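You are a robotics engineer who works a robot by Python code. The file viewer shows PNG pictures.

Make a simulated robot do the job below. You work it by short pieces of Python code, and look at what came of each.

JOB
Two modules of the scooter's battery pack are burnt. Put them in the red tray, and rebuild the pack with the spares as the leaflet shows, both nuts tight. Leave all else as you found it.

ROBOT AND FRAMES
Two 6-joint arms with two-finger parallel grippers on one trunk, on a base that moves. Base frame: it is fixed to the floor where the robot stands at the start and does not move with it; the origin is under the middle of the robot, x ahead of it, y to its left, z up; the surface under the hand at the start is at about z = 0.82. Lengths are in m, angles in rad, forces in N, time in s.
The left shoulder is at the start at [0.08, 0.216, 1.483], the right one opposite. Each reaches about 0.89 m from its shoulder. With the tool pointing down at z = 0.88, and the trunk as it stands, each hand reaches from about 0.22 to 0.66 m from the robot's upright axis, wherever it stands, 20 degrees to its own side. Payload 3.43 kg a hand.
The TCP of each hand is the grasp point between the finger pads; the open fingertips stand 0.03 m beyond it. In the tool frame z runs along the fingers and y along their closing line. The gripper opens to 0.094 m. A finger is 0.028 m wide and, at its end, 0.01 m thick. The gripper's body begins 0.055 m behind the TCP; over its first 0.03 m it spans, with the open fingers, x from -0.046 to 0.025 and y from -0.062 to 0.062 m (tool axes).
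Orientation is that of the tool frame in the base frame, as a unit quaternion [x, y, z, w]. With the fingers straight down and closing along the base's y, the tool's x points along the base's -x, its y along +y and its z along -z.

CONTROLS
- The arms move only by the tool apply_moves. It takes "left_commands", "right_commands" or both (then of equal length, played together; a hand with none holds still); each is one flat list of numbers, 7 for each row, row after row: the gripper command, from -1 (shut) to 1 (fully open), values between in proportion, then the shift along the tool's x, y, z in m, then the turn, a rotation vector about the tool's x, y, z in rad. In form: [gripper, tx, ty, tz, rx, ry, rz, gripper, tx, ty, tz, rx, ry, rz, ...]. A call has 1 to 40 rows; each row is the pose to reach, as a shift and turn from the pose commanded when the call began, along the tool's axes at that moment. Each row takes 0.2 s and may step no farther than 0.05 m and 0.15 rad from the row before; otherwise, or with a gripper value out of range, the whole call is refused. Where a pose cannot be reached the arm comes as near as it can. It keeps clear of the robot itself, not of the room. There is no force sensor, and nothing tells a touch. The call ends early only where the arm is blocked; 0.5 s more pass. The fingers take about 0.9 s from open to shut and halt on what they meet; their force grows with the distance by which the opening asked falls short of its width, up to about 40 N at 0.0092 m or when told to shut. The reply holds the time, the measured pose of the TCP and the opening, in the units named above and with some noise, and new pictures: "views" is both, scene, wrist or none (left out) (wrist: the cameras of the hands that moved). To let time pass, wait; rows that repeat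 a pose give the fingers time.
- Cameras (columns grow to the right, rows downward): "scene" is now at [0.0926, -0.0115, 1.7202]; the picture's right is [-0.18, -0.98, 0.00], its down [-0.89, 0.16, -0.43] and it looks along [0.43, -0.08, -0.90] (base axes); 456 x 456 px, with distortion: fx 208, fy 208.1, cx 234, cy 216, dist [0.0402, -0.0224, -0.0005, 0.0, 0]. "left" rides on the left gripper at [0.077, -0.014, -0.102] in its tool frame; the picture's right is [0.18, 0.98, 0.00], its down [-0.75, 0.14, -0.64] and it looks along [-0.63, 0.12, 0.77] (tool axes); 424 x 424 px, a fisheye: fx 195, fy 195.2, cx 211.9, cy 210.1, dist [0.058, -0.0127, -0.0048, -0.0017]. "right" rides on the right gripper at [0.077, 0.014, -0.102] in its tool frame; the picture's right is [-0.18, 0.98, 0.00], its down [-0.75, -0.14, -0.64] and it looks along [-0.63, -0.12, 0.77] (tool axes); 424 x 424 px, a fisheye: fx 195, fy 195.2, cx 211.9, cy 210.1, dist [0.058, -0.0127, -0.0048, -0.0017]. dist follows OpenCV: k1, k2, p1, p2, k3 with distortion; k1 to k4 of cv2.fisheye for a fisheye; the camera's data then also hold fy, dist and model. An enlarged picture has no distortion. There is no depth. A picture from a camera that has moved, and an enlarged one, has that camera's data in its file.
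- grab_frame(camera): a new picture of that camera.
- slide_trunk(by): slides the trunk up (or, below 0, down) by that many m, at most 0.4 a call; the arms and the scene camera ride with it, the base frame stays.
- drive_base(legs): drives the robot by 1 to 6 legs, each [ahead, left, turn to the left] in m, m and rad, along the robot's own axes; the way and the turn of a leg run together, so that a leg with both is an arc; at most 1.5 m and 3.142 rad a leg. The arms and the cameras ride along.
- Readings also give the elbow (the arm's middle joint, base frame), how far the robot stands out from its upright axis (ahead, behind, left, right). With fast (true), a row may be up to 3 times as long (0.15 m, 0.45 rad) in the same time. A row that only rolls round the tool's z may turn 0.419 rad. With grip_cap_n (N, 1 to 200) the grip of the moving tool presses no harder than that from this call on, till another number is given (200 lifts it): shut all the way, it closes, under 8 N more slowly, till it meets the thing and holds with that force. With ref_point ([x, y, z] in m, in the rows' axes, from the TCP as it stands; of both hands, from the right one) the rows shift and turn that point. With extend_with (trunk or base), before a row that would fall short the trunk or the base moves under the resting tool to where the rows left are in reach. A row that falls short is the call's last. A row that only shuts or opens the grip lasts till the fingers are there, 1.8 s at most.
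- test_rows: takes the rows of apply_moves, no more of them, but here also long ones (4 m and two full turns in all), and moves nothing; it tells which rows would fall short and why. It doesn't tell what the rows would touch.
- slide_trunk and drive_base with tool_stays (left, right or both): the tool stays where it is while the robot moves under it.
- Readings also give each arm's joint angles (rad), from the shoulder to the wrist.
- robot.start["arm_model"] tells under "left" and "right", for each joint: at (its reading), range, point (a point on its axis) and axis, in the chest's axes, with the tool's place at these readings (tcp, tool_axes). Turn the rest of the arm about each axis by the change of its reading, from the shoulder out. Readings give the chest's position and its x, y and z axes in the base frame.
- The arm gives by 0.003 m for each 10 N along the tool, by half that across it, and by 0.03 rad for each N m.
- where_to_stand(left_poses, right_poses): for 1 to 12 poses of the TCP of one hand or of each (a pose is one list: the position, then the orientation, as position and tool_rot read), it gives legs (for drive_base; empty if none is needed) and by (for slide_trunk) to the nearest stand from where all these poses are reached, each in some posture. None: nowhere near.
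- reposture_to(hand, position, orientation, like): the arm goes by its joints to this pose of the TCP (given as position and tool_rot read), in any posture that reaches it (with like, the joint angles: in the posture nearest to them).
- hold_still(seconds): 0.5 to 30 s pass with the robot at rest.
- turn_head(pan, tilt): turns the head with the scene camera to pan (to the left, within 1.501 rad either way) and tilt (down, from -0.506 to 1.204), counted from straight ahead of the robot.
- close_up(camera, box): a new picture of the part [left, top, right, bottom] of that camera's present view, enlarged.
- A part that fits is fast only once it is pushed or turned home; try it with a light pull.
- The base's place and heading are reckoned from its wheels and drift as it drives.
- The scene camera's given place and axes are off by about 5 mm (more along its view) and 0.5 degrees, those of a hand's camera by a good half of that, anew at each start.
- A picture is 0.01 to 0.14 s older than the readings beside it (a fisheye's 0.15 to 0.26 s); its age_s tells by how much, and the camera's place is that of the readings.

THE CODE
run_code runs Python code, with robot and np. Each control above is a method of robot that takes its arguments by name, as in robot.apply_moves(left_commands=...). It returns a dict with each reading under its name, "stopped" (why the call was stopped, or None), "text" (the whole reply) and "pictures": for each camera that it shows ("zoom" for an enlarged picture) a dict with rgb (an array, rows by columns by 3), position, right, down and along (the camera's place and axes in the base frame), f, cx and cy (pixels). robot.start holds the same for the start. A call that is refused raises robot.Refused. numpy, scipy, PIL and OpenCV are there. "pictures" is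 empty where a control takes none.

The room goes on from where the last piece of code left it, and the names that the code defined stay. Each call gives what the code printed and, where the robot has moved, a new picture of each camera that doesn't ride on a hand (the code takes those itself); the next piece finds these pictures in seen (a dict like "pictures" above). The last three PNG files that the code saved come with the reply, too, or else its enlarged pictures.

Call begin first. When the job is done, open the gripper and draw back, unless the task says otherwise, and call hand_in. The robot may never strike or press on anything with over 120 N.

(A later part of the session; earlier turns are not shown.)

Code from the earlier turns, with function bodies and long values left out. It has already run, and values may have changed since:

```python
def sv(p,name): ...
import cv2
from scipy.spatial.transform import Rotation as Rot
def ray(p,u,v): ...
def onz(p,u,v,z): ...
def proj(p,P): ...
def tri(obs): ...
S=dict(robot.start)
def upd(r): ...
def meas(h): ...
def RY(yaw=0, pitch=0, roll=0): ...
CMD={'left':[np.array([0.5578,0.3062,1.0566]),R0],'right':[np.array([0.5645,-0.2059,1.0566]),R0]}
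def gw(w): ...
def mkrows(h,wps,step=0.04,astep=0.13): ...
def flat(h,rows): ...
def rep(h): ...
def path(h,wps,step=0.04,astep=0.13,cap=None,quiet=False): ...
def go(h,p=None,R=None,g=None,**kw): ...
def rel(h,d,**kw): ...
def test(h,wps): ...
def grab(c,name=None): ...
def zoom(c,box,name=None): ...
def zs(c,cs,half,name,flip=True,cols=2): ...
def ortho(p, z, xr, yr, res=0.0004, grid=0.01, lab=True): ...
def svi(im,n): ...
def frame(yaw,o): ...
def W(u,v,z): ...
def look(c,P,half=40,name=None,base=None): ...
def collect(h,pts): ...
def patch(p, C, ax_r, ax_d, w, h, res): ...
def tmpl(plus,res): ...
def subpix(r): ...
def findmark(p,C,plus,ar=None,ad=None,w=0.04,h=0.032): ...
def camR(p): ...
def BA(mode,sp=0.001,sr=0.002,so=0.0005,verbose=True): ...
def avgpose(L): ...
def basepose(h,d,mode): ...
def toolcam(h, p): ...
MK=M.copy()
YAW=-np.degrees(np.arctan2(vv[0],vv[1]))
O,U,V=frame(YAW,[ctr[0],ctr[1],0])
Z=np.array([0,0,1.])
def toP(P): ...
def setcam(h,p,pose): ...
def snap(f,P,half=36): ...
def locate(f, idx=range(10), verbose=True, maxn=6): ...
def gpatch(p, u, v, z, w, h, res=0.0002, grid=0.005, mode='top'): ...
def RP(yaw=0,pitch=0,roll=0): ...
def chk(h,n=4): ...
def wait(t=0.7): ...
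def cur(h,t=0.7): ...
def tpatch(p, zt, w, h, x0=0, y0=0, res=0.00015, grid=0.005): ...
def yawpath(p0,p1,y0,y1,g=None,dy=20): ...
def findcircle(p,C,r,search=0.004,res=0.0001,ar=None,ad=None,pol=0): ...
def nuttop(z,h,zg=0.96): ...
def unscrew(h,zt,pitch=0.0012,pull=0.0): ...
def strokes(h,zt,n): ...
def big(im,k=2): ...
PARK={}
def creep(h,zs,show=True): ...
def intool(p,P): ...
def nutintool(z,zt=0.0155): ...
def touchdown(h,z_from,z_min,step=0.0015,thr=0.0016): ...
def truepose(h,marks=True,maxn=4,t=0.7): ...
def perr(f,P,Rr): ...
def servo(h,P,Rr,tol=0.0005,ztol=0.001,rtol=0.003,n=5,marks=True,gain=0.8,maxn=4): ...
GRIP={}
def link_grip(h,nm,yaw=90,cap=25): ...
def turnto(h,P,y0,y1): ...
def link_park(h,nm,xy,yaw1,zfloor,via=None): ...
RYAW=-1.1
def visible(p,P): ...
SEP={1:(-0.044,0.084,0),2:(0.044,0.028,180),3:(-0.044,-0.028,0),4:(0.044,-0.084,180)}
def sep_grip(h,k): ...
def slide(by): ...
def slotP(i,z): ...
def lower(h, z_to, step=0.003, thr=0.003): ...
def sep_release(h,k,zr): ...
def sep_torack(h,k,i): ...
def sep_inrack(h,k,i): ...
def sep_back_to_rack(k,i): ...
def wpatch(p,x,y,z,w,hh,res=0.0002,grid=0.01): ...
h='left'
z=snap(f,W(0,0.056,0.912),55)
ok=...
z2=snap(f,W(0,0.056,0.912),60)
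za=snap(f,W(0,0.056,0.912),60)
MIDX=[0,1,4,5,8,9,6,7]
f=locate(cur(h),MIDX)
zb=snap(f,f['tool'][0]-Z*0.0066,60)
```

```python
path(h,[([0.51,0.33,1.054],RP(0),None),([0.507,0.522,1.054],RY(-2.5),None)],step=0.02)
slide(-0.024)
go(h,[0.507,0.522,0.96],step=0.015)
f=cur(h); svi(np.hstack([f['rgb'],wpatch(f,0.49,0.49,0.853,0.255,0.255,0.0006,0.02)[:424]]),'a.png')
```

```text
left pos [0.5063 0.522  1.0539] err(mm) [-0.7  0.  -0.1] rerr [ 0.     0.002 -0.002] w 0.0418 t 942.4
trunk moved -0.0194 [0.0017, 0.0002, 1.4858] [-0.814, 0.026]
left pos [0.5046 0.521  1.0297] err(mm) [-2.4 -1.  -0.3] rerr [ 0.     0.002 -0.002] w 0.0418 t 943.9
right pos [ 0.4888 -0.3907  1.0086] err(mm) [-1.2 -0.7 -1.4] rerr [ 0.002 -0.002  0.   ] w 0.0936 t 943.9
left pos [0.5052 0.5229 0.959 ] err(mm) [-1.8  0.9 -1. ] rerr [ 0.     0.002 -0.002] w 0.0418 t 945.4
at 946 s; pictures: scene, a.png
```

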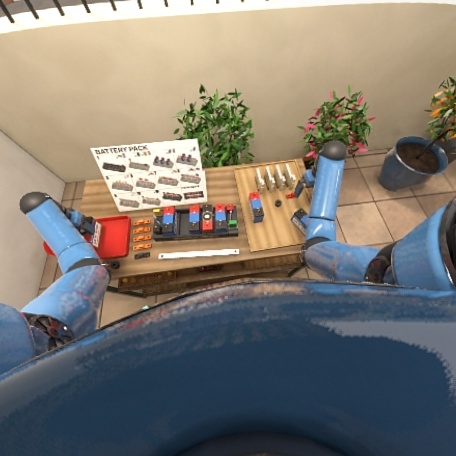

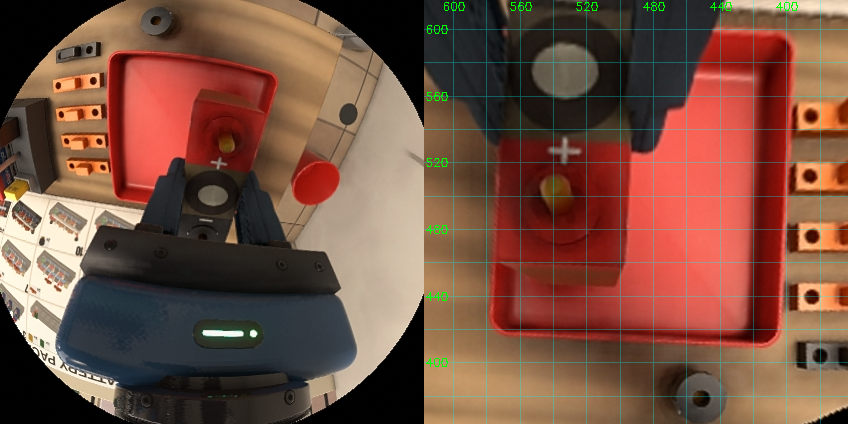

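```python
go(h,[0.507,0.522,0.92],step=0.008)
zr=touchdown(h,0.916,0.902); assert zr
go(h,g=gw(0.056)); rel(h,[0,0,0.035],step=0.008); go(h,[0.507,0.522,1.005],step=0.02)
f0=cur(h)
MIDX=[0,1,4,5,8,9,6,7]
path(h,[([0.50,0.33,1.01],RP(0),None),(W(0,-0.056,1.0),RP(0),gw(0.0462))],step=0.03)
go(h,W(0,-0.056,0.965),step=0.01); go(h,W(0,-0.056,0.948),step=0.006)
f=servo(h,W(0,-0.0563,0.9465),RP(0),tol=0.0004,rtol=0.004,n=6)
z=snap(f,W(0,-0.056,0.912),55); svi(np.hstack([f0['rgb'],tpatch(z,0.035,0.085,0.0636)]),'a.png'); print(S['left_grip_width'])
```

```text
left pos [0.5048 0.5218 0.9194] err(mm) [-2.2 -0.2 -0.6] rerr [ 0.002  0.002 -0.002] w 0.0418 t 947.4
  cmd 0.9160 read 0.9146 [-2.7 -1.  -1.4]
  cmd 0.9145 read 0.9131 [-1.1  0.6 -1.4]
  cmd 0.9130 read 0.9111 [-2.2 -1.1 -1.9]
  cmd 0.9115 read 0.9118 [-1.  -1.4  0.3]
  cmd 0.9100 read 0.9118 [-0.7 -1.3  1.8]
left pos [0.5068 0.5226 0.9105] err(mm) [-0.2  0.6  0.5] rerr [ 0.002  0.002 -0.   ] w 0.0555 t 953.8
left pos [0.5054 0.5218 0.9441] err(mm) [-1.6 -0.2 -0.9] rerr [ 0.002  0.002 -0.   ] w 0.0555 t 955.5
left pos [0.5059 0.5216 1.0048] err(mm) [-1.1 -0.4 -0.2] rerr [ 0.002  0.002 -0.   ] w 0.0555 t 956.5
left pos [0.4934 0.0371 0.9993] err(mm) [-0.7 -1.9 -0.7] rerr [ 0.004 -0.002 -0.001] w 0.0456 t 961.1
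left pos [0.4926 0.0391 0.9639] err(mm) [-1.5  0.1 -1.1] rerr [ 0.002 -0.    -0.001] w 0.0456 t 962.4
left pos [0.4921 0.0384 0.9476] err(mm) [-2.  -0.6 -0.4] rerr [ 0.002 -0.    -0.001] w 0.0456 t 963.2
servo 3 err uvz [-0.02  0.06 -0.02] rot [-0.9  0.9 -1.1] cmd-target [ 2.7  0.8 -0.2]
0.0456
at 967 s; pictures: scene, a.png
```

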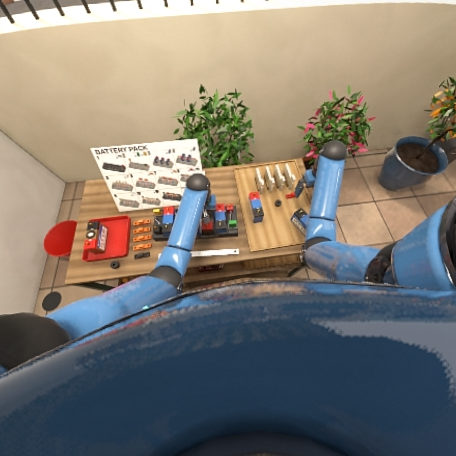

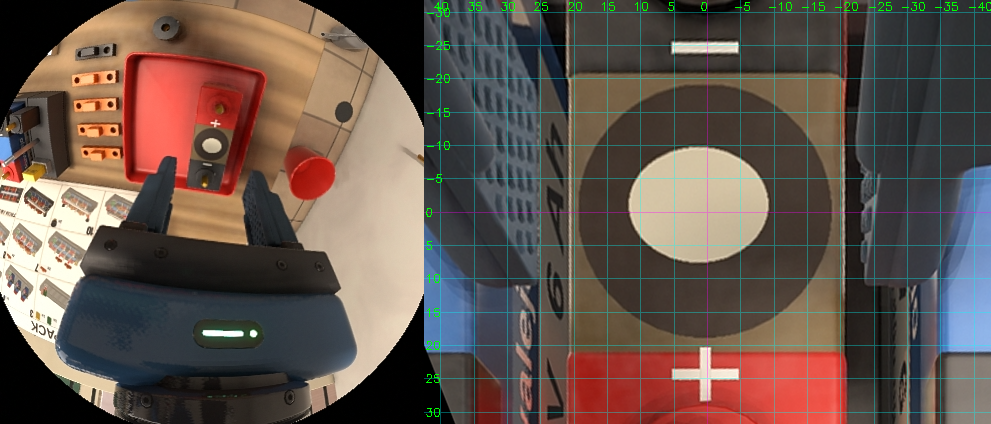

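```python
ok=lower(h,0.936,0.0025,thr=0.002); assert ok
ok=lower(h,0.9183,0.004,thr=0.002); assert ok
f=truepose(h); print(toP(f['tool'][0]))
go(h,g=-1,cap=40); f=truepose(h); print(toP(f['tool'][0])); za=snap(f,f['tool'][0]-Z*0.0066,60)
MIDX=[0,1,4,5,8,9]
rel(h,[0,0,0.008],step=0.003)
go(h,np.r_[CMD[h][0][:2],0.97],step=0.005); go(h,np.r_[CMD[h][0][:2],1.03],step=0.008)
slide(0.024)
f=locate(cur(h),MIDX); zb=snap(f,f['tool'][0]-Z*0.0066,60)
svi(np.hstack([za['rgb'],zb['rgb'],f['rgb']]),'a.png')
```

```text
lowered to 0.936 read [0.4947 0.0388 0.9347]
lowered to 0.9183 read [0.494  0.0396 0.9176]
[-0.0001 -0.0565  0.918 ]
left pos [0.496  0.0393 0.9183] err(mm) [-0.8  0.1  0. ] rerr [-0.001  0.002 -0.004] w 0.0416 t 980.5
[ 0.0001 -0.0563  0.9185]
left pos [0.4947 0.0405 0.9235] err(mm) [-2.1  1.3 -2.8] rerr [-0.003  0.002 -0.004] w 0.0416 t 982.2
left pos [0.4939 0.0396 0.9704] err(mm) [-2.9  0.4  0.4] rerr [-0.001  0.002 -0.004] w 0.0416 t 984.9
left pos [0.4958 0.0385 1.0294] err(mm) [-1.  -0.7 -0.6] rerr [-0.001  0.002 -0.004] w 0.0416 t 987.0
trunk moved 0.0228 [0.0013, 0.0002, 1.5067] [-0.838, 0.002]
left pos [0.496  0.0405 1.0534] err(mm) [-0.8  1.3 -0.6] rerr [-0.001  0.002 -0.004] w 0.0416 t 988.5
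right pos [ 0.4876 -0.3922  1.0326] err(mm) [-2.4 -2.2 -1.4] rerr [ 0.002 -0.002  0.   ] w 0.0936 t 988.5
located by [9, 8, 1, 0] cost 2.1 corr [-1.3  0.4 -0.   0.1  0.6  0.3] true-cmd (u,v,z) [-1.8  0.7 -1. ] rot [-1.1  1.3 -2.9]
at 989 s; pictures: scene, a.png
```

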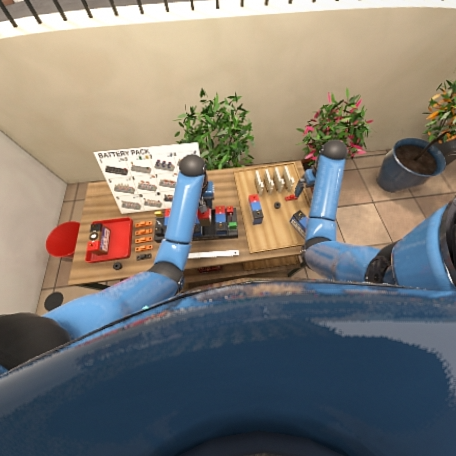

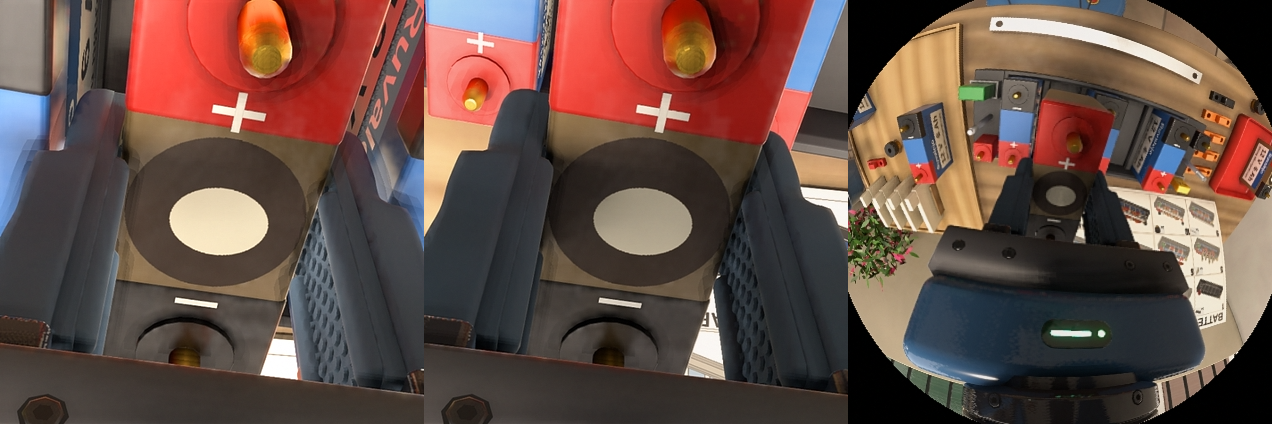

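```python
path(h,[(W(0.005,0.06,1.054),RP(0),None),([0.52,0.25,1.054],RP(0),None),([0.505,0.452,1.054],RY(-2.5),None)],step=0.02)
slide(-0.024)
go(h,[0.505,0.452,0.96],step=0.015); go(h,[0.505,0.452,0.92],step=0.008)
zr=touchdown(h,0.916,0.902); assert zr
go(h,g=gw(0.052)); rel(h,[0,0,0.035],step=0.008); go(h,[0.505,0.452,1.005],step=0.02)
f0=cur(h)
path(h,[([0.53,0.33,1.01],RP(0),1),(W(0.06,0.07,1.0),RP(0),1)],step=0.03)
f=locate(cur(h),MIDX); b2=snap(f,W(0,0.056,0.84),65)
go(h,W(0.06,-0.042,1.0),step=0.03)
f=locate(cur(h),MIDX); b4=snap(f,W(0,-0.056,0.84),65)
svi(np.hstack([f0['rgb'],b2['rgb'],b4['rgb']]),'a.png')
svi(np.hstack([gpatch(b2,0,0.056,0.858,0.08,0.14,0.00018),gpatch(b4,0,-0.056,0.858,0.08,0.14,0.00018)]),'b.png')
```

```text
left pos [0.5022 0.454  1.0524] err(mm) [-2.8  2.  -1.6] rerr [-0.004  0.    -0.004] w 0.0416 t 994.0
trunk moved -0.0222 [0.0012, 0.0014, 1.4835] [-0.814, 0.026]
left pos [0.5034 0.455  1.0303] err(mm) [-1.6  3.   0.3] rerr [-0.004  0.002 -0.004] w 0.0416 t 995.5
right pos [ 0.4884 -0.3917  1.0086] err(mm) [-1.6 -1.7 -1.4] rerr [ 0.002 -0.002  0.   ] w 0.0936 t 995.5
left pos [0.5038 0.4533 0.9597] err(mm) [-1.2  1.3 -0.3] rerr [-0.004  0.    -0.004] w 0.0416 t 997.0
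left pos [0.5008 0.4538 0.919 ] err(mm) [-4.2  1.8 -1. ] rerr [-0.004  0.    -0.004] w 0.0416 t 998.6
  cmd 0.9160 read 0.9159 [-2.2  1.9 -0.1]
  cmd 0.9145 read 0.9146 [-2.6  2.3  0.1]
  cmd 0.9130 read 0.9126 [-2.2  2.  -0.4]
  cmd 0.9115 read 0.9108 [-2.7  1.9 -0.7]
  cmd 0.9100 read 0.9107 [-2.3  2.   0.7]
  cmd 0.9085 read 0.9107 [-2.4  2.   2.2]
left pos [0.5019 0.454  0.9086] err(mm) [-3.1  2.   0.1] rerr [-0.002  0.    -0.004] w 0.0517 t 1005.4
left pos [0.5019 0.4533 0.944 ] err(mm) [-3.1  1.3  0.5] rerr [-0.002  0.    -0.004] w 0.0517 t 1006.9
left pos [0.5025 0.4549 1.0042] err(mm) [-2.5  2.9 -0.8] rerr [-0.    -0.002 -0.004] w 0.0517 t 1008.3
left pos [0.5667 0.1588 1.0002] err(mm) [-2.3  2.1  0.2] rerr [ 0.002  0.004 -0.003] w 0.0938 t 1011.8
located by [1, 5, 0, 4, 8] cost 2.0 corr [-1.1  0.1 -0.   0.5  0.4  0.4] true-cmd (u,v,z) [-3.8  1.8  0.1] rot [-0.4  2.2 -1.9]
left pos [0.5535 0.048  0.9989] err(mm) [-1.8  2.4 -1.1] rerr [ 0.     0.002 -0.003] w 0.0938 t 1014.4
located by [5, 9, 4, 8, 1, 0] cost 2.5 corr [-0.9  1.   0.2  0.6  0.3  0.8] true-cmd (u,v,z) [-3.8  1.9 -0.9] rot [ 0.1  3.  -2.5]
at 1015 s; pictures: scene, a.png, b.png
```

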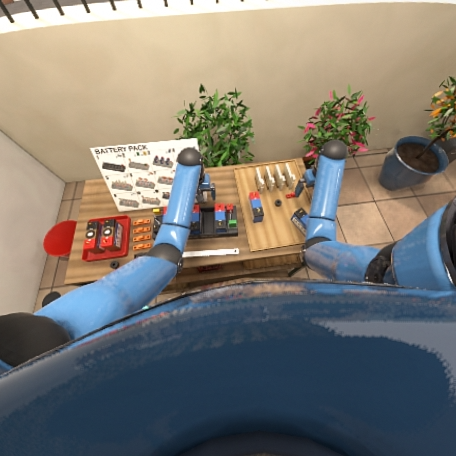

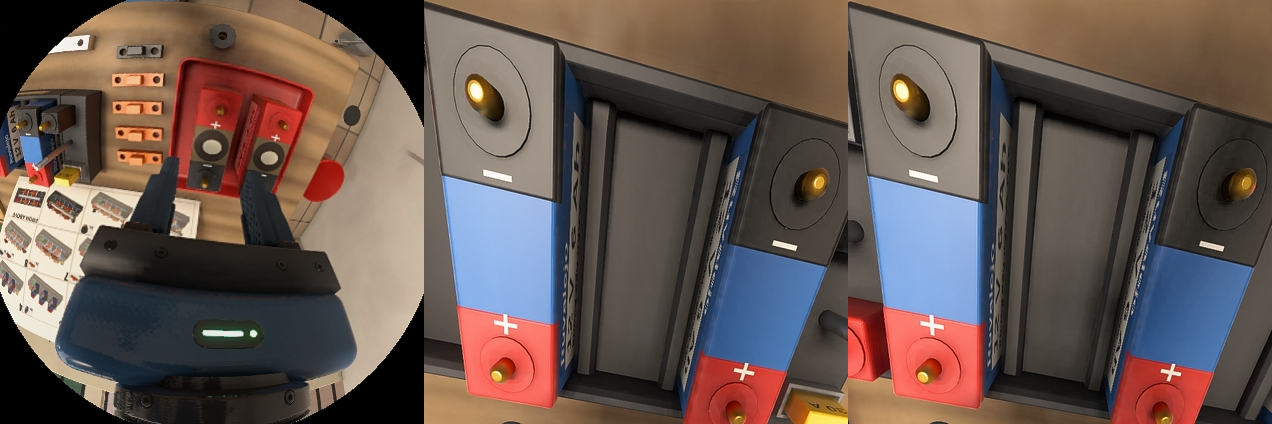

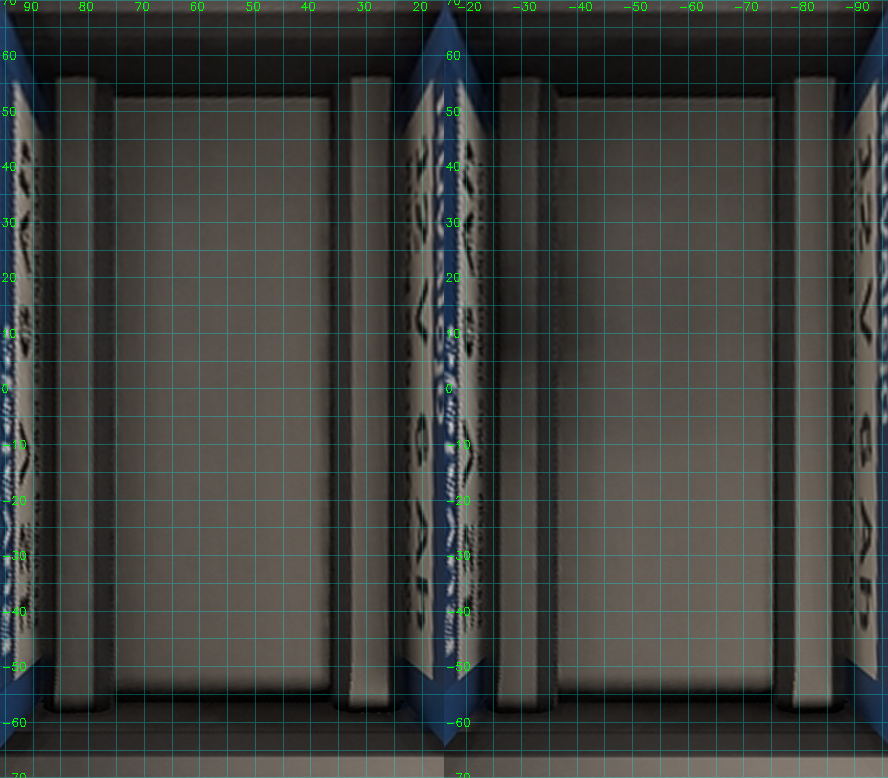

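```python
def resync(h):
    f=cur(h); P,Rr=f['tool']; print('resync',h,np.round((P-CMD[h][0])*1000,1),np.round((Rr*CMD[h][1].inv()).as_rotvec()*1000,1)); CMD[h]=[P+np.array([-0.0005,0,0.0007]),Rr]
resync('left')
path('left',[([0.53,0.33,1.01],RP(0),1),([0.45,0.48,1.02],RP(7),1)],step=0.03)
h='right'; resync(h)
def modpose(f,C,dirp,n=Z):
    # centre of the module's top and the direction from minus to plus, from its two marks
    C=np.array(C,float); dirp=np.array(dirp,float); out=[]
    side=np.cross(n,dirp)
    for sg in(1,-1):
        P=C+sg*0.0245*dirp; p=snap(f,P,36); uv,mx,X=findmark(p,P,sg>0,ar=side,ad=dirp,w=0.026,h=0.022); out.append((X,mx))
    o=f['position']; k=0.049/np.linalg.norm(out[0][0]-out[1][0])
    A,B=[o+(x[0]-o)*k for x in out]
    return (A+B)/2,(A-B)/0.049,[round(x[1],2) for x in out]
path(h,[([0.50,-0.25,1.01],RY(0),gw(0.062)),([0.518,-0.186,0.985],RY(-0.5),None)],step=0.03)
f=cur(h); C,d,q=modpose(f,[0.518,-0.186,0.908],[1,-0.01,0]); print(C,d,q,np.degrees(np.arctan2(d[1],d[0])))
go(h,C+Z*0.04,RY(np.degrees(np.arctan2(d[1],d[0]))),step=0.01)
f=cur(h); C,d,q=modpose(f,C,d); print(C,d,q,'in tool',intool(f,C),f['tool'][1].inv().apply(d))
sv(f,'a.png')
```

```text
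resync left [-2.8  1.4 -1.2] [-0.5  2.7 -3.3]
left pos [0.4503 0.4802 1.0178] err(mm) [ 0.3  0.2 -2.2] rerr [0.    0.    0.005] w 0.0938 t 1019.7
resync right [-1.7 -1.8 -1.8] [ 2.3 -2.4 -0.3]
right pos [ 0.5193 -0.1846  0.9844] err(mm) [ 1.3  1.4 -0.6] rerr [-0.008  0.004 -0.001] w 0.0616 t 1022.5
[ 0.5186 -0.1846  0.9076] [ 1.     -0.0085  0.    ] [0.92, 0.99] -0.4894842021374434
right pos [ 0.5198 -0.1858  0.9453] err(mm) [ 1.2 -1.2 -2.3] rerr [-0.004  0.004  0.001] w 0.0616 t 1024.3
[ 0.5192 -0.1851  0.9074] [ 1.     -0.0097  0.    ] [0.93, 0.98] in tool [ 0.0006 -0.0003  0.0376] [-1.     -0.0012 -0.0035]
at 1025 s; pictures: scene, a.png
```

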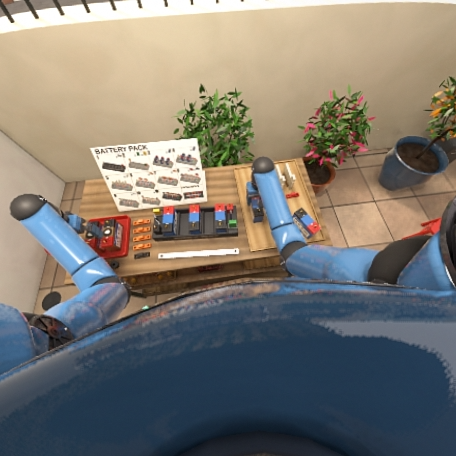

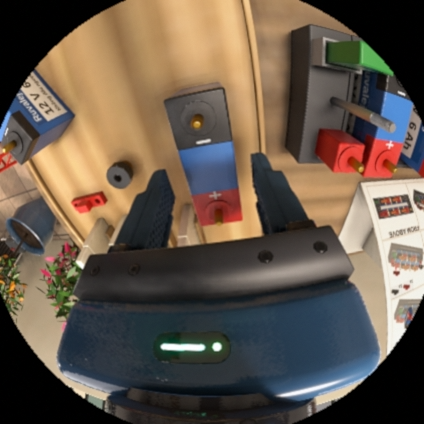

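```python
def spare_grip(h,C,d,yaw):
    rel(h,[0,0,C[2]+0.0075-CMD[h][0][2]],step=0.007,quiet=True)
    for i in range(4):
        f=cur(h); C,d,q=modpose(f,C,d); e=f['tool'][0]-(C+Z*0.007)
        yw=np.degrees(np.arctan2(d[1],d[0]))+yaw; er=(f['tool'][1]*RY(yw).inv()).as_rotvec()
        print('err',np.round(e*1000,1),np.round(er*1000,1),q)
        if np.abs(e).max()<0.0008 and np.abs(er).max()<0.004 or i==3: break
        go(h,CMD[h][0]-0.8*e,Rot.from_rotvec(-0.6*er)*CMD[h][1],quiet=True)
    go(h,g=-1,cap=40); f=cur(h); C,d,q=modpose(f,C,d); print('gripped',intool(f,C),f['tool'][1].inv().apply(d),q,'tilt',(f['tool'][1]*RY(yw).inv()).as_rotvec())
    up=f['tool'][1].inv().apply(Z); ct,dt=intool(f,C),f['tool'][1].inv().apply(d)
    rel(h,[0,0,0.01],step=0.004,quiet=True); go(h,np.r_[CMD[h][0][:2],1.0],step=0.012)
    f=cur(h); Pt,Rt=f['tool']; C,d,q=modpose(f,Pt+Rt.apply(ct),Rt.apply(dt),Rt.apply(up)); ct,dt=intool(f,C),Rt.inv().apply(d); print('held',ct,dt,q)
    return ct,dt,up,f
ct,dt,up,f=spare_grip(h,C,d,0); sv(f,'a.png')
```

```text
err [ 1.1  1.  -1.5] [-3.1  3.8 -0.2] [0.92, 0.99]
err [ 0.  -0.2 -0.2] [-4.6  4.5  0.4] [0.92, 0.98]
err [-0.  -0.4 -0.4] [ 3.1 -5.4  0.6] [0.93, 0.98]
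err [-0.2  0.5  0.4] [3.  2.5 0.4] [0.92, 0.97]
right pos [ 0.5183 -0.1846  0.9145] err(mm) [ 0.6  0.3 -2.1] rerr [-0.001  0.004  0.003] w 0.0416 t 1032.1
gripped [ 0.0001 -0.0001  0.0069] [-1.     -0.0005 -0.0028] [0.92, 0.99] tilt [0.0029 0.0028 0.0003]
right pos [ 0.5188 -0.1854  0.9998] err(mm) [ 1.1 -0.5 -0.2] rerr [-0.001  0.004  0.003] w 0.0416 t 1035.6
held [ 0.0001 -0.0001  0.007 ] [-1.     -0.0008 -0.0028] [0.93, 0.98]
at 1036 s; pictures: scene, a.png
```

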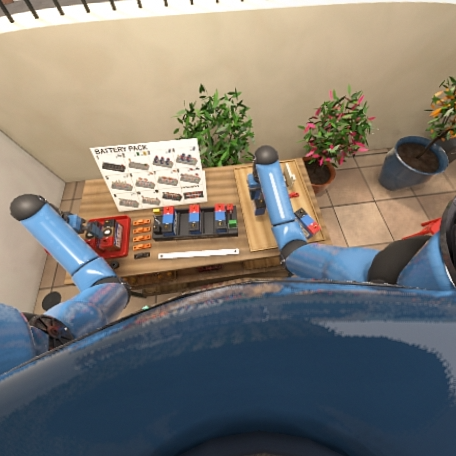

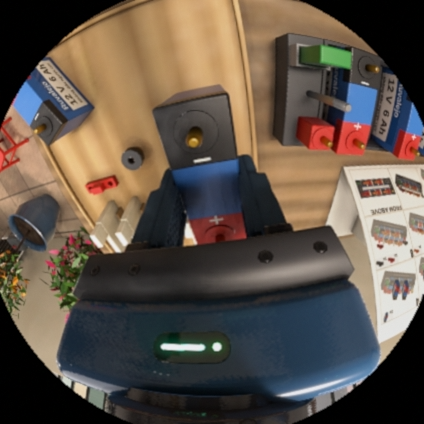

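```python
go(h,np.r_[CMD[h][0][:2],1.028],step=0.012); slide(0.024)
turnto(h,W(0.01,-0.10,1.052),6.5,90); turnto(h,W(0,0.056,1.052),90,180)
slide(-0.024); resync(h)
def mod_target(v,zc,ct,dt,up,plusdir):
    # tool pose that stands the held module upright over the bay
    zt=up/np.linalg.norm(up); xt=dt-zt*(dt@zt); xt/=np.linalg.norm(xt)
    Rm=Rot.from_matrix(np.stack([plusdir,np.cross(Z,plusdir),Z],1)@np.stack([xt,np.cross(zt,xt),zt],1).T)
    return W(0,v,zc)-Rm.apply(ct),Rm
P,Rm=mod_target(0.056,1.0,ct,dt,up,-U)
go(h,P,Rm,step=0.01); f=servo(h,P,Rm,tol=0.0015,ztol=0.003,rtol=0.008,n=2)
sv(f,'a.png'); zoom('scene',[140,170,240,270],'b.png')
print('plus mark at',toP(f['tool'][0]+f['tool'][1].apply(ct+0.0245*dt)))
```

```text
right pos [ 0.5185 -0.1845  1.0278] err(mm) [ 0.8  0.4 -0.2] rerr [-0.001  0.004  0.003] w 0.0416 t 1037.5
trunk moved 0.0213 [0.0004, -0.0001, 1.5037] [-0.838, 0.002]
left pos [0.4509 0.4782 1.0418] err(mm) [ 0.9 -1.8 -2.2] rerr [0.    0.    0.005] w 0.0938 t 1039.0
right pos [ 0.5185 -0.1853  1.0506] err(mm) [ 0.8 -0.4 -1.4] rerr [-0.001  0.004  0.003] w 0.0416 t 1039.0
trunk moved -0.0197 [0.0014, 0.0012, 1.4839] [-0.814, 0.026]
left pos [0.4512 0.4783 1.0173] err(mm) [ 1.2 -1.7 -2.7] rerr [-0.002  0.     0.005] w 0.0938 t 1047.1
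right pos [0.5084 0.1482 1.0249] err(mm) [ 0.6 -2.  -3.1] rerr [-0.002  0.002 -0.003] w 0.0416 t 1047.1
resync right [ 0.  -1.6 -3.4] [-2.8  3.1 -2.6]
right pos [0.5092 0.1491 1.0079] err(mm) [ 1.5 -1.   0.9] rerr [-0.005 -0.003  0.004] w 0.0416 t 1048.5
servo 0 err uvz [ 0.48 -0.69  0.77] rot [-3.5 -1.4  5.5] cmd-target [0. 0. 0.]
plus mark at [-0.024   0.0552  1.0007]
at 1049 s; pictures: scene, a.png, b.png
```

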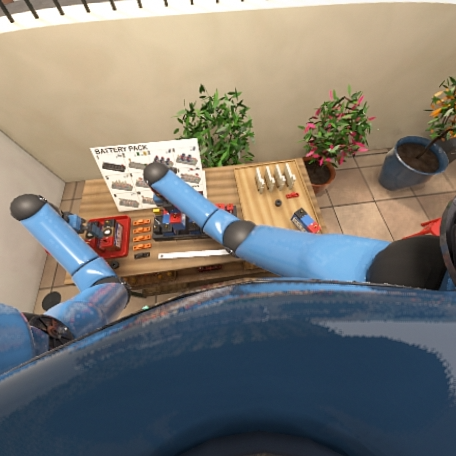

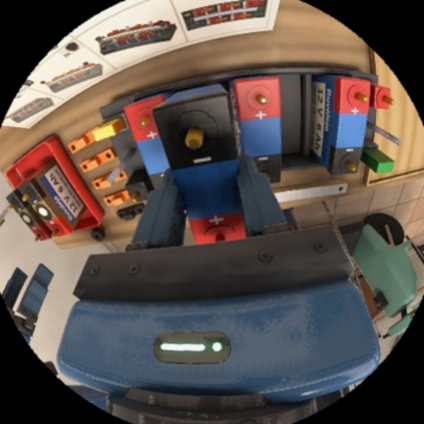

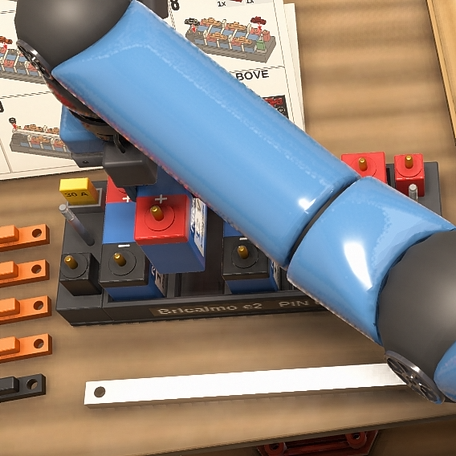

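```python
def servo_pt(h,pt,X,Rr,tol=0.0005,rtol=0.004,n=6,gain=0.8,ztol=0.0015,maxn=4):
    # bring the tool-frame point pt to X
    for i in range(n+1):
        f=truepose(h,True,maxn); Pt,Rt=f['tool']; e=Pt+Rt.apply(pt)-X; er=(Rt*Rr.inv()).as_rotvec()
        ok=np.hypot(e[0],e[1])<tol and abs(e[2])<ztol and abs(er[2])<rtol and np.hypot(er[0],er[1])<2*rtol
        if ok or i==n: break
        dr=-gain*er*np.array([1 if np.hypot(er[0],er[1])>2*rtol else 0]*2+[1 if abs(er[2])>0.6*rtol else 0])
        dp=-gain*e-np.cross(dr,Rt.apply(pt))
        go(h,CMD[h][0]+dp,Rot.from_rotvec(dr)*CMD[h][1],quiet=True)
    print('servo',i,'err uvz',np.round([e@U*1000,e@V*1000,e[2]*1000],2),'rot',np.round(er*1000,1))
    return f
def mod_insert(v):
    bot=ct-0.08*up
    P,Rm=mod_target(v,0.946,ct,dt,up,-U)
    rel(h,[0,0,P[2]-CMD[h][0][2]],step=0.007,quiet=True)
    f=servo_pt(h,bot,W(0,v,0.866),Rm)
    ok=lower(h,CMD[h][0][2]-0.016,0.004,thr=0.0025)
    f=truepose(h); print('bottom',toP(f['tool'][0]+f['tool'][1].apply(bot)),(f['tool'][1]*Rm.inv()).as_rotvec())
    if not ok: return f,None
    ok=lower(h,0.923,0.004,thr=0.0025)
    if not ok: return truepose(h),None
    zr=touchdown(h,0.921,0.912)
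    f=truepose(h); print('top',toP(f['tool'][0]+f['tool'][1].apply(ct)),(f['tool'][1]*Rm.inv()).as_rotvec())
    return f,zr
f,zr=mod_insert(0.056); print(zr); sv(f,'a.png')
```

```text
servo 4 err uvz [ 0.01  0.06 -0.1 ] rot [-1.   1.1 -0.1]
lowered to 0.9367762749614656 read [0.5071 0.1506 0.9369]
bottom [-0.0006  0.0564  0.8499] [-0.0008  0.0013 -0.    ]
lowered to 0.923 read [0.5077 0.1507 0.9237]
  cmd 0.9210 read 0.9219 [1.3 0.2 0.9]
  cmd 0.9195 read 0.9200 [ 2.5 -0.6  0.5]
  cmd 0.9180 read 0.9185 [ 0.1 -1.   0.5]
  cmd 0.9165 read 0.9184 [ 0.4 -0.9  1.9]
top [-0.0002  0.0564  0.9114] [-0.0024  0.0002 -0.0003]
0.9184
at 1072 s; pictures: scene, a.png
```

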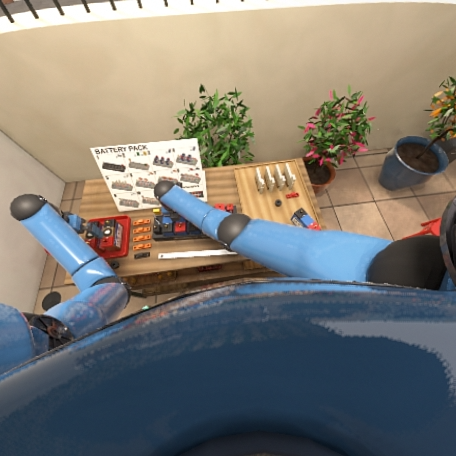

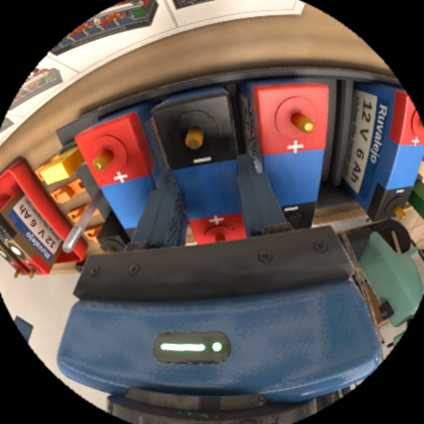

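```python
def mod_release(v):
    rel(h,[0,0,0.001],quiet=True)
    go(h,g=gw(0.0458)); f=truepose(h); print(toP(f['tool'][0]))
    rel(h,[0,0,0.03],step=0.004); rel(h,[0,0,0.03],step=0.01)
    f=locate(cur(h),MIDX); C,d,q=modpose(f,W(0,v,0.9116),-U); print('module at',toP(C),d@V,q)
    return f
f=mod_release(0.056); sv(f,'a.png')
go(h,W(0,0.056,1.005),g=gw(0.062),quiet=True)
turnto(h,W(0.02,-0.15,1.005),180,90); turnto(h,np.array([0.46,-0.33,1.0]),90,30.4)
go(h,[0.399,-0.380,0.985],RY(23.4),step=0.02); resync(h)
f=cur(h); C,d,q=modpose(f,[0.399,-0.380,0.9075],[-0.918,-0.397,0]); print(C,d,q,np.degrees(np.arctan2(d[1],d[0])))
go(h,C+Z*0.04,RY(np.degrees(np.arctan2(d[1],d[0]))+180),step=0.01)
f=cur(h); C,d,q=modpose(f,C,d); print(C,d,q,'in tool',intool(f,C),f['tool'][1].inv().apply(d))
sv(f,'b.png')
```

```text
right pos [0.5079 0.1518 0.9175] err(mm) [ 0.9  0.9 -0. ] rerr [-0.001 -0.001  0.004] w 0.0456 t 1072.8
[-0.      0.0563  0.9181]
right pos [0.5079 0.1505 0.9471] err(mm) [ 0.9 -0.4 -0.4] rerr [-0.001 -0.001  0.004] w 0.0456 t 1075.6
right pos [0.5073 0.15   0.978 ] err(mm) [ 0.3 -0.9  0.5] rerr [-0.001 -0.001  0.004] w 0.0456 t 1077.1
located by [4, 0, 8, 9] cost 4.0 corr [-0.2  0.3  1.5  0.8 -0.1 -0. ] true-cmd (u,v,z) [ 0.8 -1.   0.6] rot [-0.6  0.   3.4]
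module at [0.     0.0563 0.912 ] -0.0011041969741935253 [0.97, 0.99]
right pos [ 0.4035 -0.3806  0.9863] err(mm) [ 4.5 -0.6  1.3] rerr [-0.002 -0.002 -0.001] w 0.0616 t 1085.7
resync right [ 3.8 -0.2 -0.4] [-1.3 -0.5 -0.4]
[ 0.3995 -0.3797  0.9066] [-0.9181 -0.3964  0.    ] [0.95, 0.99] -156.64811878452807
right pos [ 0.4007 -0.3798  0.9464] err(mm) [ 1.2 -0.1 -0.2] rerr [-0.002 -0.    -0.001] w 0.0616 t 1088.3
[ 0.3991 -0.3796  0.9071] [-0.9181 -0.3964  0.    ] [0.96, 0.98] in tool [ 0.0008 -0.0001  0.0388] [ 1.     -0.0003  0.    ]
at 1089 s; pictures: scene, a.png, b.png
```

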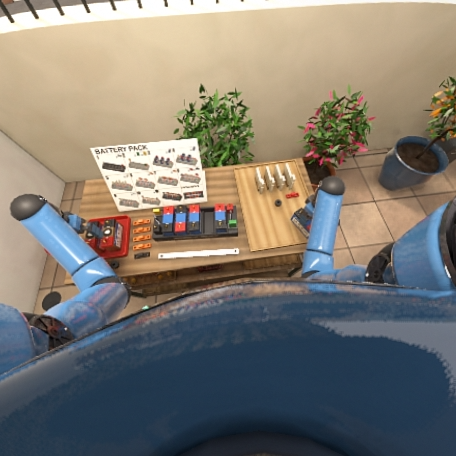

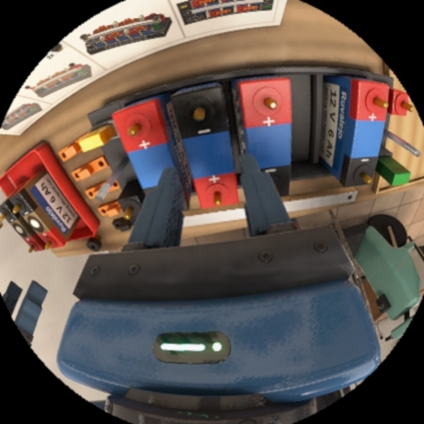

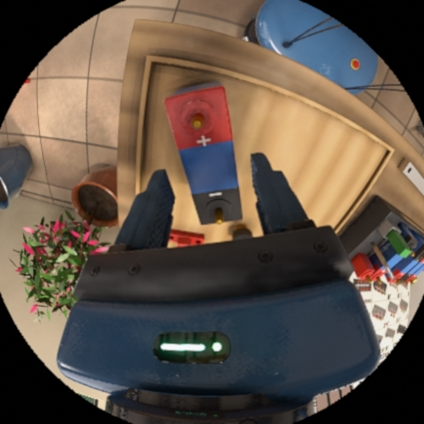

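```python
ct,dt,up,f=spare_grip(h,C,d,180)
path(h,[([0.50,-0.30,1.02],RY(10),None),([0.51,-0.20,1.028],RP(0),None)],step=0.02); slide(0.024)
path(h,[(W(0.01,-0.156,1.052),RP(0),None),(W(0,-0.056,1.052),RP(0),None)],step=0.02)
slide(-0.024); resync(h)
P,Rm=mod_target(-0.056,1.0,ct,dt,up,-U)
go(h,P,Rm,step=0.01); f=servo(h,P,Rm,tol=0.0015,ztol=0.003,rtol=0.008,n=2)
sv(f,'a.png')
print('plus mark at',toP(f['tool'][0]+f['tool'][1].apply(ct+0.0245*dt)))
```

```text
err [ 0.2 -0.2 -0.8] [-1.4 -1.2 -1. ] [0.93, 0.98]
err [ 0.4 -0.2 -1. ] [-1.4 -1.2 -1.7] [0.94, 0.99]
err [-0.5  0.   0.2] [-1.4 -1.  -1.4] [0.94, 0.99]
right pos [ 0.3982 -0.3791  0.9152] err(mm) [-0.9  0.3 -0.8] rerr [ 0.001 -0.005  0.004] w 0.0416 t 1094.8
gripped [-0.0002 -0.0001  0.0075] [ 1.      0.0027 -0.0048] [0.94, 0.99] tilt [ 0.0036 -0.0037  0.0033]
right pos [ 0.3984 -0.3801  0.9987] err(mm) [-0.7 -0.7 -1.3] rerr [ 0.003 -0.003  0.004] w 0.0416 t 1098.3
held [-0.0002 -0.0001  0.0075] [ 1.      0.0024 -0.0048] [0.94, 0.98]
right pos [ 0.507  -0.2022  1.0283] err(mm) [-3.  -2.2  0.3] rerr [-0.002  0.002  0.007] w 0.0416 t 1102.1
trunk moved 0.0216 [0.0004, -0.0008, 1.5045] [-0.838, 0.002]
left pos [0.4514 0.4786 1.0426] err(mm) [ 1.4 -1.4 -1.4] rerr [0.    0.    0.005] w 0.0938 t 1103.6
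right pos [ 0.5076 -0.202   1.0506] err(mm) [-2.4 -2.  -1.4] rerr [-0.002  0.002  0.007] w 0.0416 t 1103.6
right pos [0.4907 0.0382 1.0518] err(mm) [-3.4 -0.8 -0.2] rerr [-0.002  0.002  0.007] w 0.0416 t 1106.7
trunk moved -0.0198 [0.002, -0.0001, 1.4847] [-0.814, 0.026]
left pos [0.4508 0.479  1.0184] err(mm) [ 0.8 -1.  -1.6] rerr [-0.002  0.     0.005] w 0.0938 t 1108.2
right pos [0.4901 0.0385 1.0288] err(mm) [-4.  -0.5  0.8] rerr [-0.002  0.002  0.007] w 0.0416 t 1108.2
resync right [-3.3 -0.3 -0.5] [-1.1  2.4  8. ]
right pos [0.4947 0.0379 1.0071] err(mm) [ 0.8 -1.3 -0.4] rerr [-0.003  0.001 -0.002] w 0.0416 t 1110.3
servo 0 err uvz [-0.68 -0.64 -0.17] rot [-1.   0.1 -0.6] cmd-target [0. 0. 0.]
plus mark at [-0.0252 -0.0566  0.9998]
at 1111 s; pictures: scene, a.png
```

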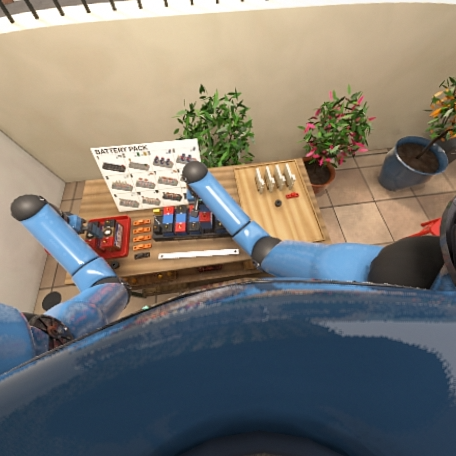

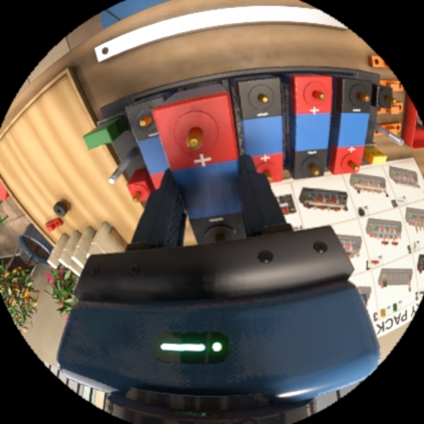

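```python
f,zr=mod_insert(-0.056); print(zr)
if zr:
    f=mod_release(-0.056)
    go(h,W(0.06,-0.02,1.005),RP(0),g=1,step=0.02)
    f=locate(cur(h),MIDX)
    for i in range(5):
        sg=1 if i%2==0 else -1; v=(2-i)*0.056
        C,d,q=modpose(f,W(0,v,0.9116),U*sg); print(i+1,np.round(toP(C)*1000,2),round(d@V*sg*1000,1),q)
sv(f,'a.png')
```

```text
servo 6 err uvz [ 0.32  0.02 -0.2 ] rot [ 7.7 -0.1 -0.2]
lowered to 0.9372590489095927 read [0.4951 0.0382 0.9369]
bottom [ 0.0001 -0.0561  0.849 ] [0.0076 0.     0.0001]
lowered to 0.923 read [0.4944 0.0386 0.9235]
  cmd 0.9210 read 0.9204 [ 1.5 -0.8 -0.6]
  cmd 0.9195 read 0.9193 [-0.2 -1.1 -0.2]
  cmd 0.9180 read 0.9193 [-0.7 -0.9  1.3]
  cmd 0.9165 read 0.9193 [-0.6 -1.   2.8]
top [ 0.     -0.0567  0.9114] [ 0.0077 -0.0002 -0.0004]
0.9193
right pos [0.4954 0.0381 0.918 ] err(mm) [ 0.4 -1.2  0.5] rerr [ 0.003  0.001 -0.002] w 0.0459 t 1136.8
[-0.0002 -0.0559  0.9178]
right pos [0.4948 0.0396 0.9468] err(mm) [-0.2  0.3 -0.7] rerr [ 0.003  0.001 -0.002] w 0.0459 t 1140.1
right pos [0.4948 0.0383 0.977 ] err(mm) [-0.2 -1.  -0.5] rerr [ 0.005  0.003 -0.002] w 0.0459 t 1141.1
located by [5, 9, 1, 0] cost 2.7 corr [-0.3  0.7  1.2 -0.5  0.5 -0.3] true-cmd (u,v,z) [-0.1 -0.4 -0.6] rot [ 3.2  1.6 -2.2]
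module at [-0.0001 -0.0559  0.9116] 0.0007750589534893927 [0.94, 0.99]
right pos [0.5579 0.0662 1.0048] err(mm) [-0.1 -1.2 -0.2] rerr [ 0.004 -0.     0.001] w 0.0938 t 1143.1
located by [5, 4, 9, 8, 1, 0] cost 3.5 corr [-0.3 -0.6  0.5 -1.6  0.4 -0.3] true-cmd (u,v,z) [-1.3 -2.  -0.3] rot [ 3.8 -2.1  0.3]
1 [  0.   111.89 911.57] 2.2 [0.93, 0.97]
2 [ -0.16  56.6  911.54] -0.5 [0.9, 0.99]
3 [  0.    -0.05 911.29] 0.1 [0.94, 0.98]
4 [ -0.18 -55.91 911.7 ] -0.0 [0.91, 0.98]
5 [  -0.01 -112.05  911.39] -1.2 [0.94, 0.97]
at 1144 s; pictures: scene, a.png
```

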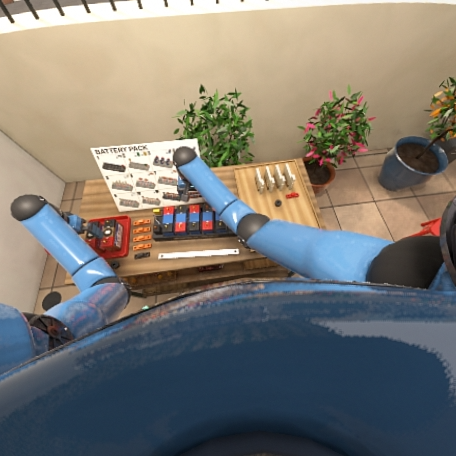

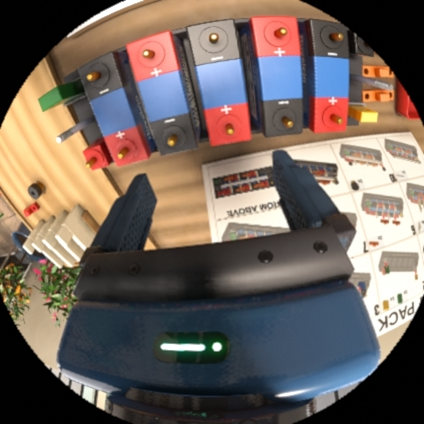

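```python
MK[2]=W(-0.0246,0.05645,0.9116); MK[3]=W(0.0244,0.05645,0.9116); MK[6]=W(-0.02465,-0.0559,0.9116); MK[7]=W(0.02435,-0.0559,0.9116)
MIDX=list(range(10))
SV={1:0.0842,2:0.0282,3:-0.028,4:-0.084}
def sep_regrip(k):
    Pc,Rc,(Pt,Rt)=PARK['s%d'%k]
    Pt=Pt.copy(); Pt[2]=0.9292
    go(h,np.r_[Pt[:2],1.0],RY(RYAW),gw(0.024),step=0.03,quiet=True); resync(h)
    go(h,Pt+Z*0.03,RY(RYAW),step=0.012,quiet=True)
    f=servo(h,Pt+Z*0.03,RY(RYAW),marks=False,tol=0.001,ztol=0.002,rtol=0.006,n=2)
    rel(h,[0,0,-0.03],step=0.007,quiet=True)
    f=servo(h,Pt,RY(RYAW),marks=False,tol=0.0008,rtol=0.004,n=3)
    z0=snap(f,f['tool'][0]-Z*0.04,45)
    go(h,g=-1,cap=35); f=cur(h); z1=snap(f,f['tool'][0]-Z*0.04,45)
    GRIP['s%d'%k]['re']=f['tool']; print('regrip',f['tool'][0],(f['tool'][1]*RY(RYAW).inv()).as_rotvec())
    rel(h,[0,0,0.03],step=0.005,quiet=True); go(h,np.r_[CMD[h][0][:2],1.042],step=0.015,quiet=True)
    return z0,z1
def sep_topack(k):
    u,v,yaw=SEP[k]; v=SV[k]
    slide(0.024)
    if yaw==180:
        turnto(h,np.array([0.58,-0.22,1.066]),RYAW-YAW,60); turnto(h,W(0.075,-0.22,1.066),60,172)
        path(h,[(W(0.05,-0.15,1.066),RP(178),None),(W(u,v,1.066),RP(180),None)],step=0.025)
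    else:
        path(h,[(W(0.05,-0.25,1.065),RP(0),None),(W(0.035,-0.09,1.065),None,None),(W(-0.03,max(v,0.0)-0.02,1.065),None,None),(W(u,v,1.065),None,None)],step=0.025)
    slide(-0.024); resync(h)
    go(h,W(u,v,1.035),RP(yaw),step=0.01,quiet=True)
    f=truepose(h); z=snap(f,f['tool'][0]+f['tool'][1].apply([0.014,0,0.08]),45)
    ref=GRIP['s%d'%k]['held']
    def face(p):
        im=patch(toolcam(h,p),[0.014,0,0.07],[0,-1,0],[0,0,1],0.03,0.08,0.000125)
        ov=im.copy()
        for zz_ in range(30,111,5):
            r_=int((zz_/1000-0.03)/0.000125); cv2.line(ov,(0,r_),(240,r_),(0,255,255),1); cv2.putText(im,str(zz_),(0,r_+4),0,0.4,(0,255,0),1)
        for yy in(-10,-5,0,5,10): c_=int(119.5-yy/0.125); cv2.line(ov,(c_,0),(c_,640),(255,0,255),1)
        return cv2.addWeighted(im,0.7,ov,0.3,0)
    svi(np.hstack([face(ref),face(z)]),'b.png')
    return f
go(h,W(0.06,-0.2,1.01),step=0.035,quiet=True)
z0,z1=sep_regrip(4); svi(np.hstack([z0['rgb'],z1['rgb']]),'a.png')
assert 0.008<S['right_grip_width']<0.012
f=sep_topack(4)
```

```text
resync right [-0.3 -1.1 -2.5] [ 3.   0.6 -6.9]
servo 0 err uvz [-0.08  0.08  0.05] rot [ 1.1 -7.3  1.6] cmd-target [0. 0. 0.]
servo 3 err uvz [-0.37  0.17 -0.27] rot [ 1.7 -6.1  2.2] cmd-target [-0.2  0.8 -0.7]
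right pos [ 0.6206 -0.2366  0.9294] err(mm) [ 0.2 -0.7  0.9] rerr [-0.    -0.008  0.006] w 0.0099 t 1156.5
regrip [ 0.6204 -0.2363  0.9289] [ 0.0004 -0.0056  0.0019]
trunk moved 0.0198 [0.0005, 0.0006, 1.5044] [-0.838, 0.002]
left pos [0.4504 0.4794 1.0435] err(mm) [ 0.4 -0.6 -0.5] rerr [0.    0.    0.005] w 0.0938 t 1161.7
right pos [ 0.6208 -0.2361  1.0666] err(mm) [ 0.4 -0.2  0.6] rerr [-0.    -0.008  0.006] w 0.0099 t 1161.7
right pos [0.5352 0.0052 1.0661] err(mm) [ 0.9 -0.7  0.1] rerr [ 0.002 -0.008 -0.001] w 0.0099 t 1169.1
trunk moved -0.0224 [0.0016, 0.0009, 1.482] [-0.814, 0.026]
left pos [0.4501 0.479  1.0181] err(mm) [ 0.1 -1.  -1.9] rerr [-0.002  0.     0.005] w 0.0938 t 1170.5
right pos [0.5338 0.0054 1.0434] err(mm) [-0.5 -0.5  1.4] rerr [ 0.002 -0.008 -0.001] w 0.0099 t 1170.5
resync right [-0.3 -0.9  1. ] [ 1.6 -7.8 -1.6]
at 1172 s; pictures: scene, a.png, b.png
```

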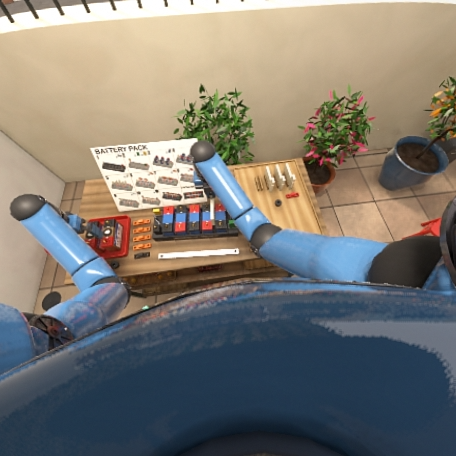

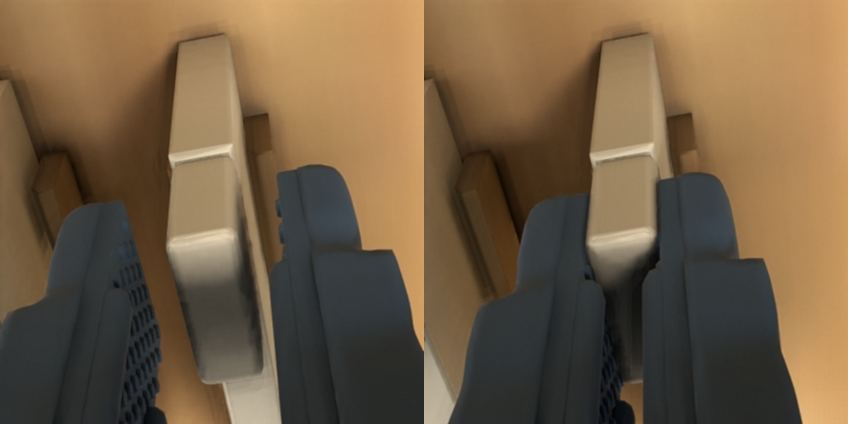

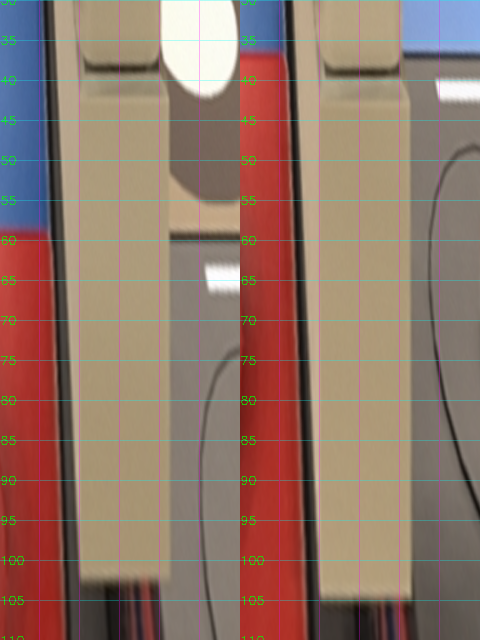

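```python
def sep_insert(k,zapp,yc=-0.0005):
    u,v,yaw=SEP[k]; v=SV[k]
    bot=np.array([0.077-0.063*0.203/(zapp+0.102)-0.0585,yc,0.101])
    upt=GRIP['s%d'%k]['re'][1].inv().apply(Z)
    Rm=RP(yaw)*Rot.from_rotvec([0,-upt[0],0]) ; 
    if (Rm.apply([upt[0],0,upt[2]])[2]<RP(yaw).apply([upt[0],0,upt[2]])[2]): Rm=RP(yaw)*Rot.from_rotvec([0,upt[0],0])
    go(h,W(0,v,0.918)-Rm.apply(bot),Rm,step=0.007,quiet=True)
    f=servo_pt(h,bot,W(0,v,0.9175),Rm,rtol=0.003)
    z0=snap(f,f['tool'][0]+f['tool'][1].apply([0.014,0,0.10]),36)
    ok=lower(h,CMD[h][0][2]-0.012,0.003,thr=0.002)
    if not ok: return z0,None,None
    ok=lower(h,CMD[h][0][2]-0.038,0.008,thr=0.0025)
    if not ok: return z0,None,None
    f=truepose(h); Pb=toP(f['tool'][0]+f['tool'][1].apply(bot)); print('bottom',Pb,(f['tool'][1]*Rm.inv()).as_rotvec())
    if abs(Pb[0])>0.001: rel(h,-U*Pb[0],quiet=True)
    ok=lower(h,0.953,0.004,thr=0.0025)
    if not ok: return z0,None,None
    zr=touchdown(h,0.951,0.942)
    f=truepose(h); print('bottom',toP(f['tool'][0]+f['tool'][1].apply(bot)),'tcp',toP(f['tool'][0]))
    z1=snap(f,f['tool'][0]-Z*0.027,50)
    return z0,z1,zr
z0,z1,zr=sep_insert(4,0.1048); print(zr)
svi(np.hstack([z['rgb'] for z in(z0,z1) if z]),'a.png')
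```

```text
servo 2 err uvz [-0.24 -0.24 -0.41] rot [-0.8 -2.3 -1.7]
lowered to 1.0058547769295716 read [0.5343 0.0062 1.0073]
lowered to 0.9678547769295716 read [0.5335 0.0039 0.9686]
bottom [-0.0002 -0.0838  0.8677] [-0.001  -0.0016 -0.0005]
lowered to 0.953 read [0.5339 0.0063 0.9537]
  cmd 0.9510 read 0.9505 [ 0.1  1.2 -0.5]
  cmd 0.9495 read 0.9486 [ 0.6 -0.5 -0.9]
  cmd 0.9480 read 0.9489 [1.2 0.2 0.9]
  cmd 0.9465 read 0.9469 [1.3 1.6 0.4]
  cmd 0.9450 read 0.9469 [1.2 1.8 1.9]
bottom [-0.0007 -0.0822  0.8457] tcp [ 0.0432 -0.0827  0.9465]
0.9469
at 1199 s; pictures: scene, a.png
```

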